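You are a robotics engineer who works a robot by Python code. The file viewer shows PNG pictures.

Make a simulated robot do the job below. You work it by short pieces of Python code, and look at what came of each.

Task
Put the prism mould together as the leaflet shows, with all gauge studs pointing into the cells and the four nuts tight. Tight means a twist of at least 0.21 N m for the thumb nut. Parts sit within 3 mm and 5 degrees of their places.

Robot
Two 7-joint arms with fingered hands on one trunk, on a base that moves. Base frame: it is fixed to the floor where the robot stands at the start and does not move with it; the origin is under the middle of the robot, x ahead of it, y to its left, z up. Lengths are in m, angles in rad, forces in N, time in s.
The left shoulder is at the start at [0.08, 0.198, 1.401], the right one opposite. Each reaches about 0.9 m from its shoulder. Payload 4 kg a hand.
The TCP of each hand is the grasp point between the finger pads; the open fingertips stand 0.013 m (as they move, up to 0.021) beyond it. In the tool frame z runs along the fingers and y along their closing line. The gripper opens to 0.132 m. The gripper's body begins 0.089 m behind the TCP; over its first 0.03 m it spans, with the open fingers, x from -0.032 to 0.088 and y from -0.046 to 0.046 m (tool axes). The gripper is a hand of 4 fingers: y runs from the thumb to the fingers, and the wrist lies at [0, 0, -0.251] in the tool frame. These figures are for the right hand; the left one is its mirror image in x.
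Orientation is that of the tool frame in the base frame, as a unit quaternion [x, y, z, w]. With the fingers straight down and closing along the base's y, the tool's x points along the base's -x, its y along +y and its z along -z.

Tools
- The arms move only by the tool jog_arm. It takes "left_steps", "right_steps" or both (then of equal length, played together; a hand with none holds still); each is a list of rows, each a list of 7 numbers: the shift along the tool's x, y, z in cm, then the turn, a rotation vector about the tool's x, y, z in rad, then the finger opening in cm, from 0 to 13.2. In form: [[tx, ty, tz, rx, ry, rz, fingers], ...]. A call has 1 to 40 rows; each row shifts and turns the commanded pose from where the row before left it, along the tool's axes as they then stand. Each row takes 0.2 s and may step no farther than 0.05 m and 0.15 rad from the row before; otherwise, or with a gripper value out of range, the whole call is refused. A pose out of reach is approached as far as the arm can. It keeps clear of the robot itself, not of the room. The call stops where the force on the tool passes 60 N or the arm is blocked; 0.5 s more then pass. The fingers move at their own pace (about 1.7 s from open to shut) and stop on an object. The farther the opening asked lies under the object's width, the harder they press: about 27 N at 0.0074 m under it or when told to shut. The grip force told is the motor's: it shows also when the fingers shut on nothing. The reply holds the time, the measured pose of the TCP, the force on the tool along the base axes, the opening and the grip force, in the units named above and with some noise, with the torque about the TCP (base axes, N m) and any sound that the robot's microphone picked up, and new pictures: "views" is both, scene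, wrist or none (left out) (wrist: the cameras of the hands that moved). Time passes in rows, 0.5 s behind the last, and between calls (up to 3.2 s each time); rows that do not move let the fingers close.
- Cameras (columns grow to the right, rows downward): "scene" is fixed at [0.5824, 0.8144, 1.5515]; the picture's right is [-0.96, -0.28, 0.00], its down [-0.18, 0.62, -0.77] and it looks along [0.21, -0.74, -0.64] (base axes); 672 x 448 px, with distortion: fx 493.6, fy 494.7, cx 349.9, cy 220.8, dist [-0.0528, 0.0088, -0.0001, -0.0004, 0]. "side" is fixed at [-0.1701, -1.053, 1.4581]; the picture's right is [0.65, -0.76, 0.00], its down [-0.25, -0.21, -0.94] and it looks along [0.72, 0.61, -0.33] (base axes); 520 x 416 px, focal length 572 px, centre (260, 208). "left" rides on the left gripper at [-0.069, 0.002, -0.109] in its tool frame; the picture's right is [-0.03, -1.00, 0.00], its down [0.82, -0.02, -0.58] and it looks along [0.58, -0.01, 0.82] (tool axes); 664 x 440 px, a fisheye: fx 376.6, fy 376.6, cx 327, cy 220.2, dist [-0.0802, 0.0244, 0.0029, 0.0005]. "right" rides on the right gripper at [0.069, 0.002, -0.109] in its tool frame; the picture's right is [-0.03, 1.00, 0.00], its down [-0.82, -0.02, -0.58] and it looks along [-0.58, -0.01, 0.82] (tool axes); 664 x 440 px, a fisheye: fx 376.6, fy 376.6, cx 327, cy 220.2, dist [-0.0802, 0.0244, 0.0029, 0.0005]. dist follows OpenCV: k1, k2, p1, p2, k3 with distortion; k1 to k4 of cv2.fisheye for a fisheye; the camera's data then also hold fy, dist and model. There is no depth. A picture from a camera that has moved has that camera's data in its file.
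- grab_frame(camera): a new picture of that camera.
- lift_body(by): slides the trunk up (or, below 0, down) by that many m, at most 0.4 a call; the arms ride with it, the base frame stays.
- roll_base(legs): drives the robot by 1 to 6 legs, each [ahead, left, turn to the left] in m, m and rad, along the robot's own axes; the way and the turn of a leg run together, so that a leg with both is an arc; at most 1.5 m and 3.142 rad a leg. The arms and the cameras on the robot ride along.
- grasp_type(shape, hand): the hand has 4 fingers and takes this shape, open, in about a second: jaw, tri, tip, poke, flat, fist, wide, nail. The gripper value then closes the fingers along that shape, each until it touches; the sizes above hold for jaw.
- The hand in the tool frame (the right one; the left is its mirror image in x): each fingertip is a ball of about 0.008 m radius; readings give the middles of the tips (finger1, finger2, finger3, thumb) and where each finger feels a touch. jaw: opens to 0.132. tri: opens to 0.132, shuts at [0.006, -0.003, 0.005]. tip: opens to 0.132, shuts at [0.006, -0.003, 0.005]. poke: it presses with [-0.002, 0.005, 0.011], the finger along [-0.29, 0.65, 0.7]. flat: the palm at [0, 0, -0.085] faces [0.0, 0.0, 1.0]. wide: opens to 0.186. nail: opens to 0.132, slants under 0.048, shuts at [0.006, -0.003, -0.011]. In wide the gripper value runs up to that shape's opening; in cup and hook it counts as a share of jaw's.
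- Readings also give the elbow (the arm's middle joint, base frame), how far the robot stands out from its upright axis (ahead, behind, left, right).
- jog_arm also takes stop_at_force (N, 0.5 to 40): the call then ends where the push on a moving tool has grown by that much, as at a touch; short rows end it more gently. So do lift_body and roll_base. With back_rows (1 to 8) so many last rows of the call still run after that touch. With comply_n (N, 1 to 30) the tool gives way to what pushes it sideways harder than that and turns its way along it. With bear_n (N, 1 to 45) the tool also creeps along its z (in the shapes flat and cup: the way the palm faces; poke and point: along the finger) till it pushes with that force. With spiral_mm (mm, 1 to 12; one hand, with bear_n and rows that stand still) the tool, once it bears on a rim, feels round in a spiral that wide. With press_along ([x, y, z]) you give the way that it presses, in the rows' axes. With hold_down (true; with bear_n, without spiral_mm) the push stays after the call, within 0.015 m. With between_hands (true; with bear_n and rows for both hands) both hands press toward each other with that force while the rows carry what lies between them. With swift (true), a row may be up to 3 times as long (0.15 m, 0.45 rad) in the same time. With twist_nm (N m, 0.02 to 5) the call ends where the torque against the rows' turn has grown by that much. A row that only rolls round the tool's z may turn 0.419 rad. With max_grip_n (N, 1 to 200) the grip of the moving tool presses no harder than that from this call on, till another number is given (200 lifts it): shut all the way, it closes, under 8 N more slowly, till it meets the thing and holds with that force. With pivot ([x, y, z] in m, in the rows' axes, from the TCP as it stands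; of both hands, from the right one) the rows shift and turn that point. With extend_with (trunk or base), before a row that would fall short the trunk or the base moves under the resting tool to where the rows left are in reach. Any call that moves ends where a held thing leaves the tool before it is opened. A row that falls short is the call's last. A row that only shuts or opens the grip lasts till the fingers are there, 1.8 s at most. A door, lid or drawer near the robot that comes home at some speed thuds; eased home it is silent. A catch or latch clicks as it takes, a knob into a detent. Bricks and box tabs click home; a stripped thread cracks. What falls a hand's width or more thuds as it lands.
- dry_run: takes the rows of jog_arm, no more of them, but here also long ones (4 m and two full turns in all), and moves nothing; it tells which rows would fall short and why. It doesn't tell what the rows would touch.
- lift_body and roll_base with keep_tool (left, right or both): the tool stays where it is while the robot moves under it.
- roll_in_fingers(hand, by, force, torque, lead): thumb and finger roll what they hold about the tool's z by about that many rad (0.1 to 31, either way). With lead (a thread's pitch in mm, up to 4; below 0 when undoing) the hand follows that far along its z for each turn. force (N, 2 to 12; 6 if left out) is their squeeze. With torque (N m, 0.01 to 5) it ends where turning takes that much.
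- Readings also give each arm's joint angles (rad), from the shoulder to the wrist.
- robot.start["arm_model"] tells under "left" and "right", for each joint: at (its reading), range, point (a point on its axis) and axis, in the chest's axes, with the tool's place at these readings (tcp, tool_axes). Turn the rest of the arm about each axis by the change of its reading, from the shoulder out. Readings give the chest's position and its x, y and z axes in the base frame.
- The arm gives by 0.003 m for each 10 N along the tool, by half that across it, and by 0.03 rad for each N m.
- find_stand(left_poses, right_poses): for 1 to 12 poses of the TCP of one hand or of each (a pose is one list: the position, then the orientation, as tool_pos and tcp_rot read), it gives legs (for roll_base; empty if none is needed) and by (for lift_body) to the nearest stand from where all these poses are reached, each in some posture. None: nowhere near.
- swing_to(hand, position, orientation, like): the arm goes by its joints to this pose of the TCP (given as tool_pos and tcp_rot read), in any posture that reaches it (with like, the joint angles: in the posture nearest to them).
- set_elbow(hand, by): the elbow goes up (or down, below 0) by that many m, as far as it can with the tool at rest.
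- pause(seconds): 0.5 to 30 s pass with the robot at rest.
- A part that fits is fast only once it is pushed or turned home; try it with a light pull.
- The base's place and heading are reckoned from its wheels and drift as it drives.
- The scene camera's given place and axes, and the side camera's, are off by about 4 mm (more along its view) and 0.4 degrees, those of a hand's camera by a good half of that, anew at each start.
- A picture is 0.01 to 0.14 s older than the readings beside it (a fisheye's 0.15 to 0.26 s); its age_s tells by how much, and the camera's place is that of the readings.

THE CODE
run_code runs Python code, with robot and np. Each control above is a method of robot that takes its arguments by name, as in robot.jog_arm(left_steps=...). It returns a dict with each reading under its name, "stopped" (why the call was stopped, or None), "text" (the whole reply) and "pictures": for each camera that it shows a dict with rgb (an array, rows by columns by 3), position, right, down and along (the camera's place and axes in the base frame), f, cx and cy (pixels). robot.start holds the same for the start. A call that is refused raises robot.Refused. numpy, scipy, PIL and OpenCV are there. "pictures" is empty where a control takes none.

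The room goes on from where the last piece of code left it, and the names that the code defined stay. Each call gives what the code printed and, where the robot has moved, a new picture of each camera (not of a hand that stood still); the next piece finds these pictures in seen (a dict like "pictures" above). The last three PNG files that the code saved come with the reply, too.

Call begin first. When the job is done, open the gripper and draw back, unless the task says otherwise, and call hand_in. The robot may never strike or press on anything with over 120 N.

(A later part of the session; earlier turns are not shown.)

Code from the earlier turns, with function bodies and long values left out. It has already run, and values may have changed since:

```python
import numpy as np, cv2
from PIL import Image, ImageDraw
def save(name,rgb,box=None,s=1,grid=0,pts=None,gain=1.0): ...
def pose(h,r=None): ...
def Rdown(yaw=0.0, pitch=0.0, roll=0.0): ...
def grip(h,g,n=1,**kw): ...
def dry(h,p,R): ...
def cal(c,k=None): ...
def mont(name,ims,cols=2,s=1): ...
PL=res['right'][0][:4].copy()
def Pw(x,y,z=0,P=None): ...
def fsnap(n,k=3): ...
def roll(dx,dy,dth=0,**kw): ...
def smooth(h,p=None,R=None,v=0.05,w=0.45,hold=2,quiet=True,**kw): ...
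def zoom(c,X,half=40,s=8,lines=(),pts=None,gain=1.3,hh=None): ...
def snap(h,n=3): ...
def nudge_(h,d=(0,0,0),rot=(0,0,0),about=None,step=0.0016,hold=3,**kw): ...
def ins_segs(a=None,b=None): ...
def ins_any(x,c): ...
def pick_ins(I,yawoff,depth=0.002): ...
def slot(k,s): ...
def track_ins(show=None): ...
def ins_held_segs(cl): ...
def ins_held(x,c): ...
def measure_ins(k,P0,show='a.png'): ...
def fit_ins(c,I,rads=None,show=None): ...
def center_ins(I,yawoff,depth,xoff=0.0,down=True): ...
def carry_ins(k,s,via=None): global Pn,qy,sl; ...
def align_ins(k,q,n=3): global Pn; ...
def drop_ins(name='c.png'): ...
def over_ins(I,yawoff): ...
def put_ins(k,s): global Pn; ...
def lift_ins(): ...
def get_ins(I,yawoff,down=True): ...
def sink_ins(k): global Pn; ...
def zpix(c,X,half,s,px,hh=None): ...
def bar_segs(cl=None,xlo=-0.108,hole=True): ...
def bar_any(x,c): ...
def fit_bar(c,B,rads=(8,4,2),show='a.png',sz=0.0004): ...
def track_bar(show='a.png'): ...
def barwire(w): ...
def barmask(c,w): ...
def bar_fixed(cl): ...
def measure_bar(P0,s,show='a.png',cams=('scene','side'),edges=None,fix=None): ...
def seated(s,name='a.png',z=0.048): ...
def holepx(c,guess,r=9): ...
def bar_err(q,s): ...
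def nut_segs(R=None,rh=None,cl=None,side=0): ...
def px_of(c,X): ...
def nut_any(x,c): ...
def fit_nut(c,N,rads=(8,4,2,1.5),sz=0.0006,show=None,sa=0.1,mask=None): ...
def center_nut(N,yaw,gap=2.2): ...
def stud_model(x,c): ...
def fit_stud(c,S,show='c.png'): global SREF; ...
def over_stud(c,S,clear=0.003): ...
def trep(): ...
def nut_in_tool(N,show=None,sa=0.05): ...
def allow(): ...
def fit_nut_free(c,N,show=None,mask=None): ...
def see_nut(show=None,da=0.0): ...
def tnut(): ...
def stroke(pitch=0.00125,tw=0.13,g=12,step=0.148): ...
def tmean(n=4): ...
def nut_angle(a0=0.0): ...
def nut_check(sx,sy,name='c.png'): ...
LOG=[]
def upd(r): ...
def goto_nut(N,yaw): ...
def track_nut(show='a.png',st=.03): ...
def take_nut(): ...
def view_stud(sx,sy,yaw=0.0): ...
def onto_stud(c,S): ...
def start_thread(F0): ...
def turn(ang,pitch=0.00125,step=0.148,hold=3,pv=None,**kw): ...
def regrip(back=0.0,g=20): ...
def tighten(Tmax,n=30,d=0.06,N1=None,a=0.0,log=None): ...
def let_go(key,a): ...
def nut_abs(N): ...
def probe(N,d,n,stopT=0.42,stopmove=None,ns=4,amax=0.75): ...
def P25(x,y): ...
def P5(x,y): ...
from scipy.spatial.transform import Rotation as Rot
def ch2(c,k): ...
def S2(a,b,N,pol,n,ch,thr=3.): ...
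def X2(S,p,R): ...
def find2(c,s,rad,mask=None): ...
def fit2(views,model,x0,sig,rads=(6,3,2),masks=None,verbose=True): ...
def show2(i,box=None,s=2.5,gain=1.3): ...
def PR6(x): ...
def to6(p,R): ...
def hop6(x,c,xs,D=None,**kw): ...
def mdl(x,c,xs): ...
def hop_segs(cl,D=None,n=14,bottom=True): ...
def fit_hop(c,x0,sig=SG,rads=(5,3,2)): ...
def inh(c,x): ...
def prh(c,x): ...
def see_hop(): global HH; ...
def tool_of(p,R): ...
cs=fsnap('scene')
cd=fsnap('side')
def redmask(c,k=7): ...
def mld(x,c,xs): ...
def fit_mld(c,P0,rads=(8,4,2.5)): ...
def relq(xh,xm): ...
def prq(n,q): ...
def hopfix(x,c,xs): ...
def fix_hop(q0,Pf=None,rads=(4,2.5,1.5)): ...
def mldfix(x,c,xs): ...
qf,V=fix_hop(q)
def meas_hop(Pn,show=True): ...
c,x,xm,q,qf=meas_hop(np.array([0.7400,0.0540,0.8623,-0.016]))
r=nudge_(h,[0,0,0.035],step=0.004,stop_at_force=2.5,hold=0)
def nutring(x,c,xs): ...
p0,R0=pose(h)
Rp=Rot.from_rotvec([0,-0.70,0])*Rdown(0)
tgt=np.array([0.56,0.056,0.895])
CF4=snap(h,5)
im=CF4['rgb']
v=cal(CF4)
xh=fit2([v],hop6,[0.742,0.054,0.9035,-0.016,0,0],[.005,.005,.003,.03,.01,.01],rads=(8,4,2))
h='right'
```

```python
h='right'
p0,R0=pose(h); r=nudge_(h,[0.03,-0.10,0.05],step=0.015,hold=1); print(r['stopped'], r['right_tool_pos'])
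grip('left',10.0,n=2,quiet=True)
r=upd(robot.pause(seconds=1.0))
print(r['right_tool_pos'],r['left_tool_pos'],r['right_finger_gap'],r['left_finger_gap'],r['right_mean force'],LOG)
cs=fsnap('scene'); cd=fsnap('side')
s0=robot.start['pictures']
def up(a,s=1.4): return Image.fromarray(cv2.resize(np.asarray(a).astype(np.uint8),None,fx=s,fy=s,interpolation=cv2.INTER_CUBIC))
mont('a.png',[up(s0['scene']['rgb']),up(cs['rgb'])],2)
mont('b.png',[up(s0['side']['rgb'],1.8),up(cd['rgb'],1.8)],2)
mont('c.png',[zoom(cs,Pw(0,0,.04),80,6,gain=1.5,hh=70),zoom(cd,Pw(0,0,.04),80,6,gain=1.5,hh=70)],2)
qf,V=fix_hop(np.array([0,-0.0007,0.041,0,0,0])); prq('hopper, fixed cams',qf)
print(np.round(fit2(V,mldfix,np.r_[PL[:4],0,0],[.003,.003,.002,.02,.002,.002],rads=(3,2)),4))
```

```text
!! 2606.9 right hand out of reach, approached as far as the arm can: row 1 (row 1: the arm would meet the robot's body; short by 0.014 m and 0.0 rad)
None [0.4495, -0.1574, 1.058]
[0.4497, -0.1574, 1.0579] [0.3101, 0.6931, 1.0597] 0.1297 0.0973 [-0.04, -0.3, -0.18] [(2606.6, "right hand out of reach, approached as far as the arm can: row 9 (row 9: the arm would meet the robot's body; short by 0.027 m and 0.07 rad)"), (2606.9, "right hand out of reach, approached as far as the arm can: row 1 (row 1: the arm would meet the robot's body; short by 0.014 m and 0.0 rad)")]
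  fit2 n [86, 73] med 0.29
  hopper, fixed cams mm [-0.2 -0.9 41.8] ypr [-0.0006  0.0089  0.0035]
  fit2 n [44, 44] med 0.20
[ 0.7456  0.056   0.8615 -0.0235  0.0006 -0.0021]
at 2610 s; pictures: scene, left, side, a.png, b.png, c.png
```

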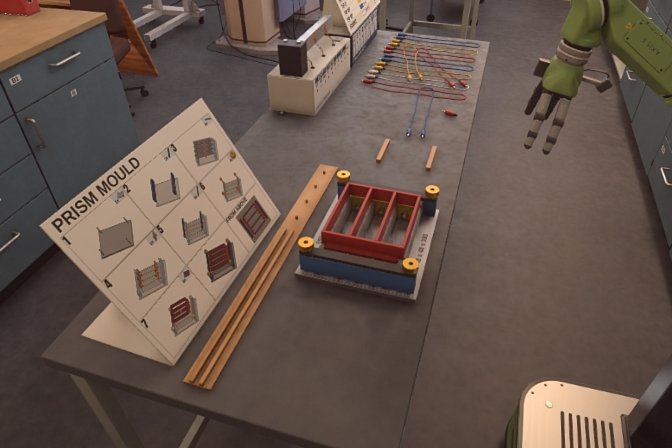

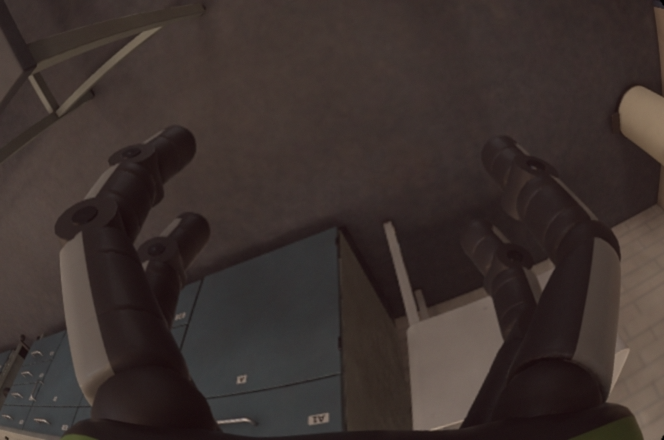

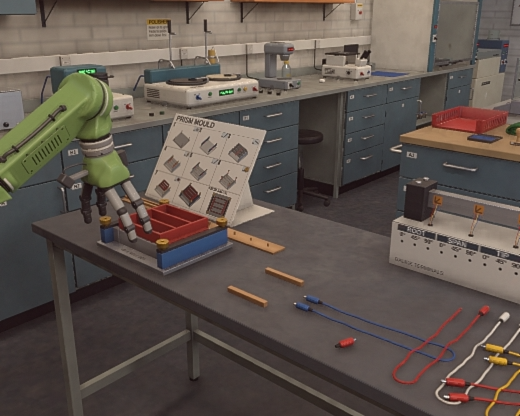

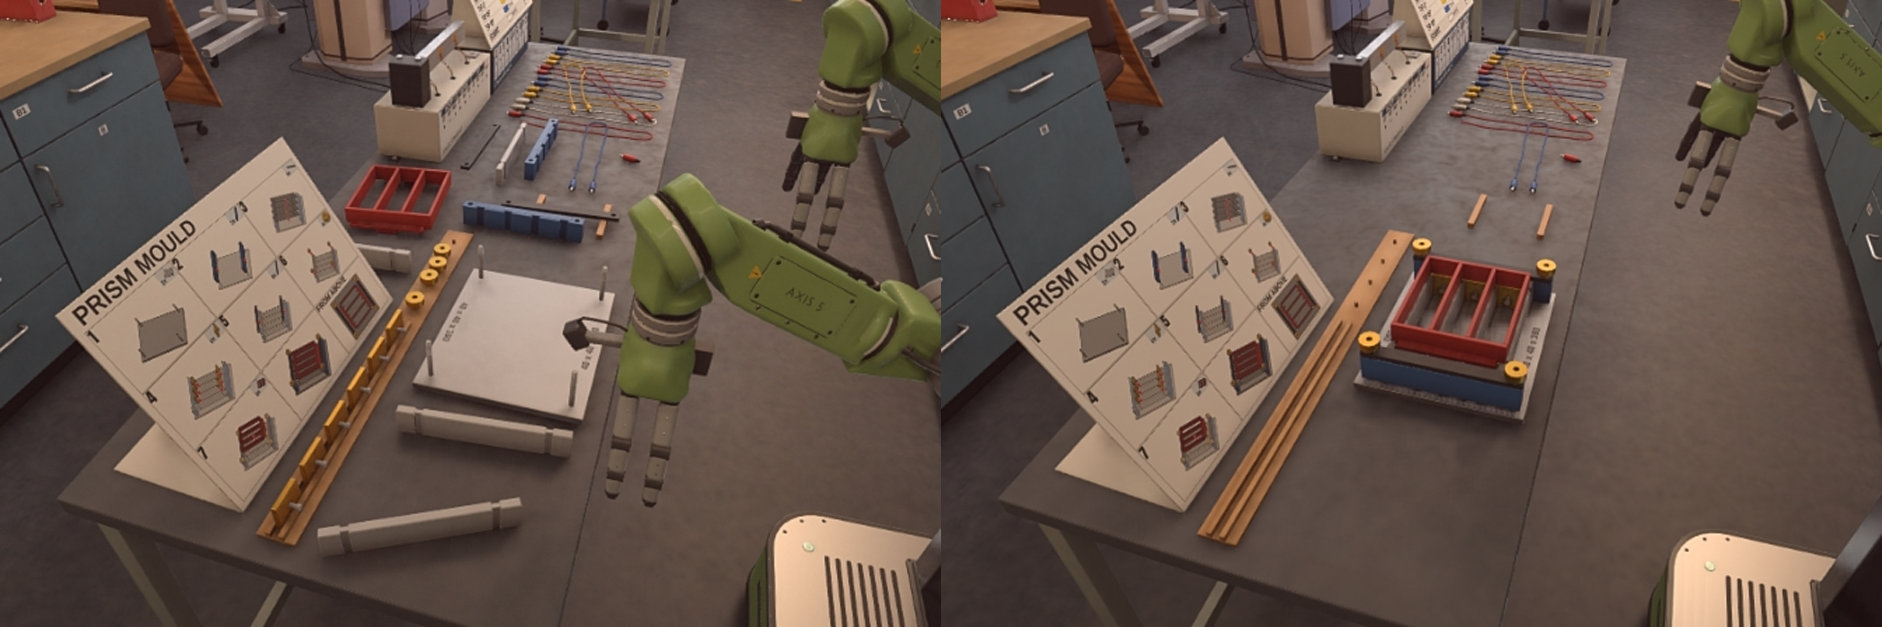

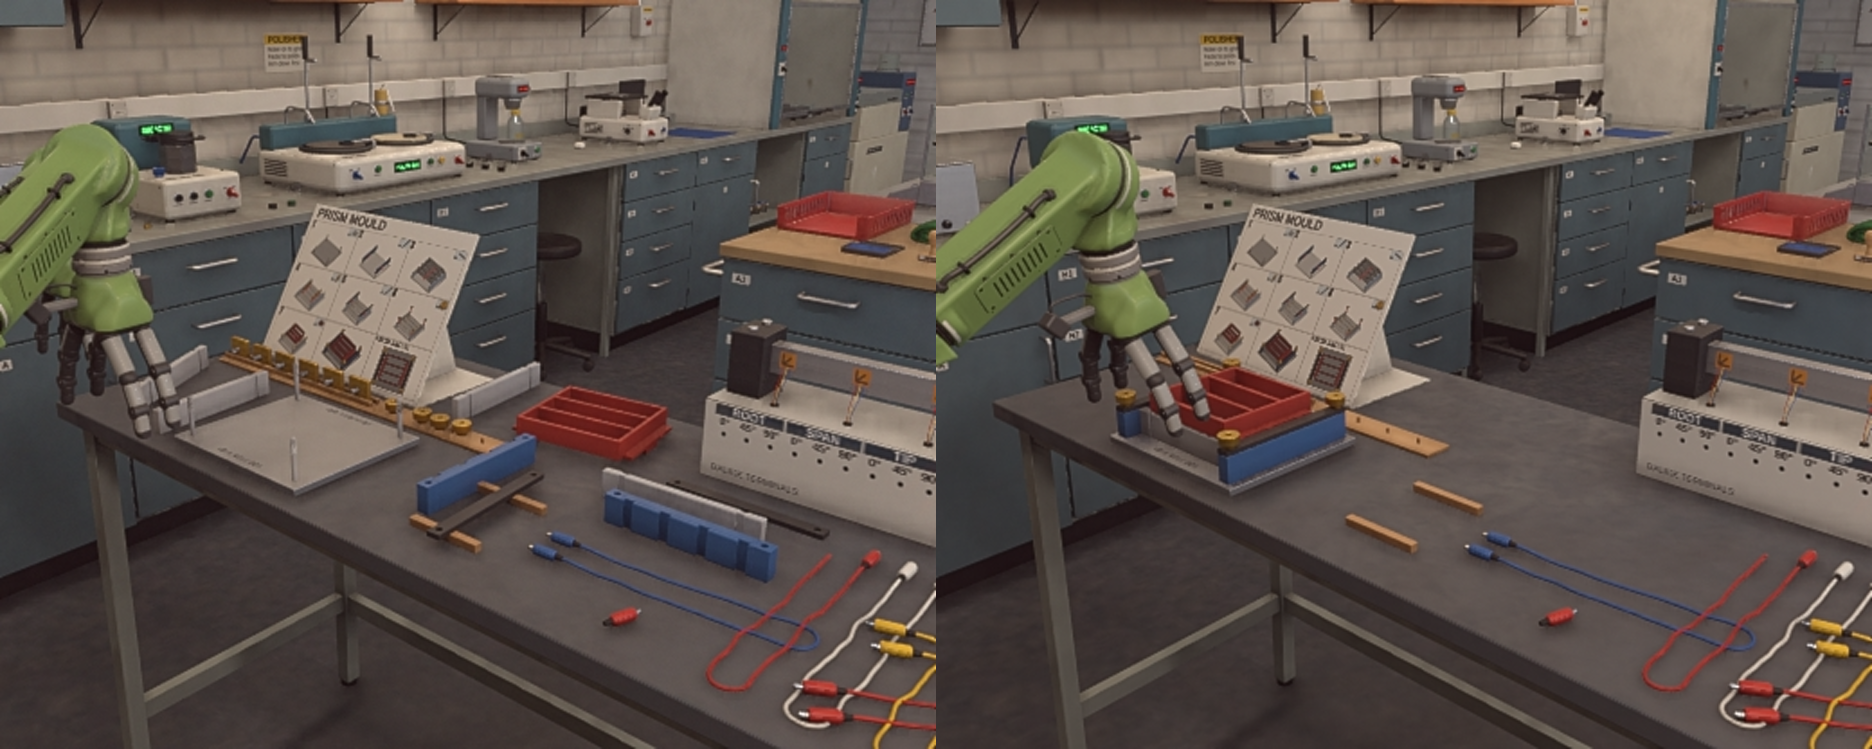

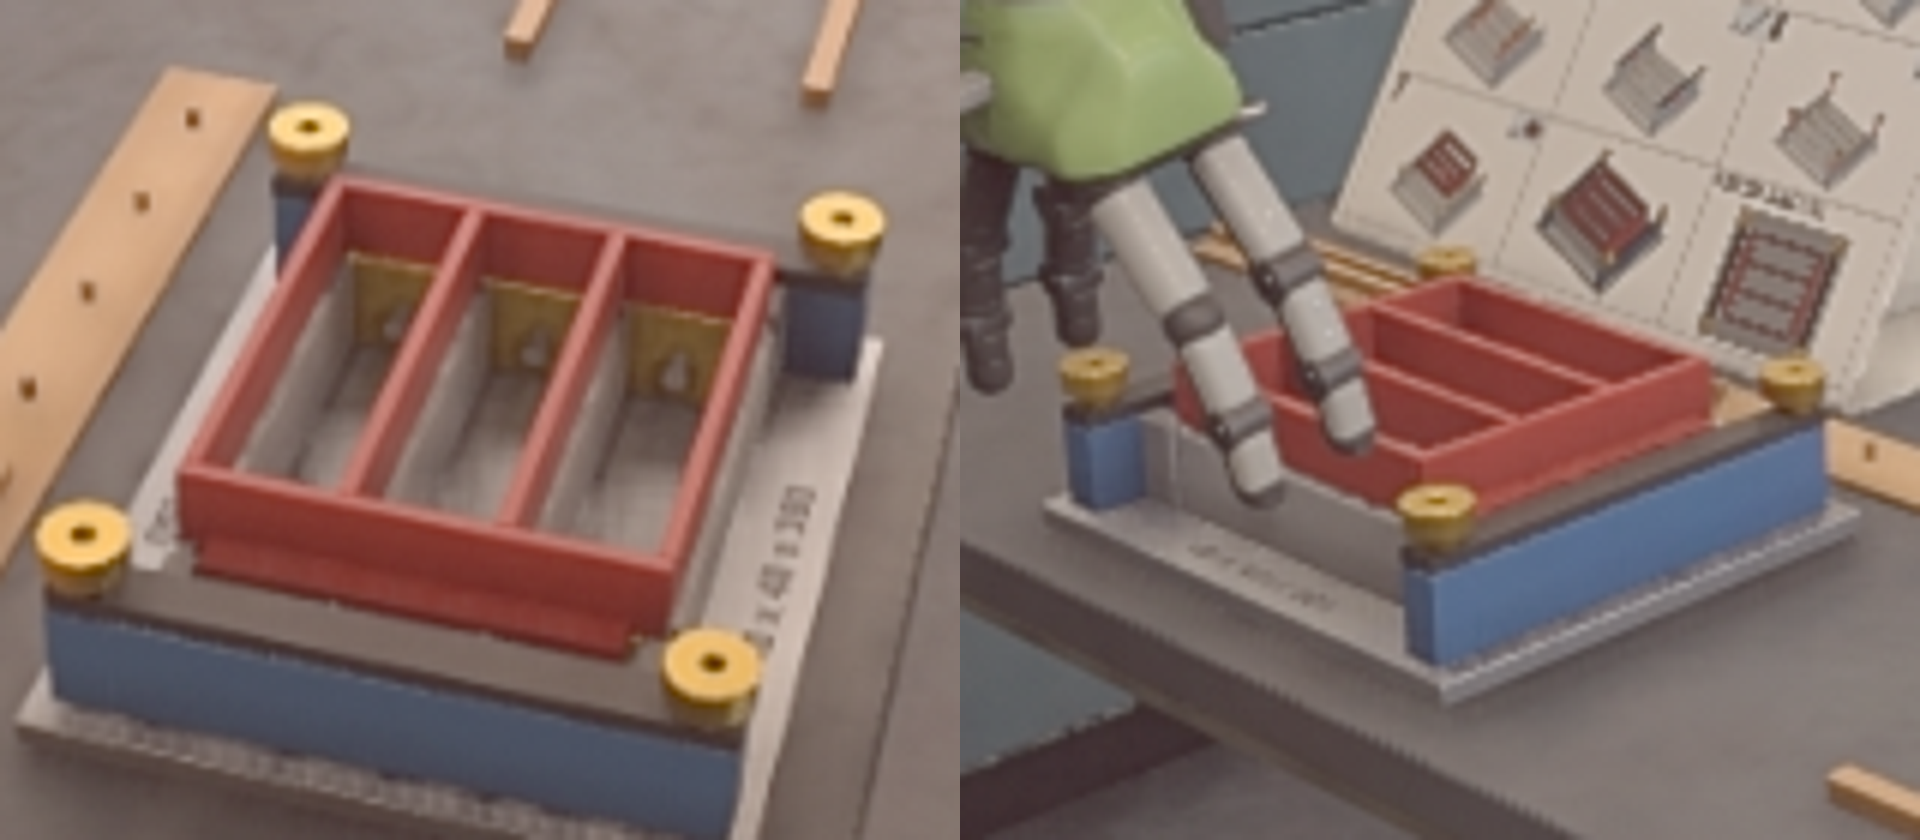

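Request:
hand_in()

```text
Handed in.
```

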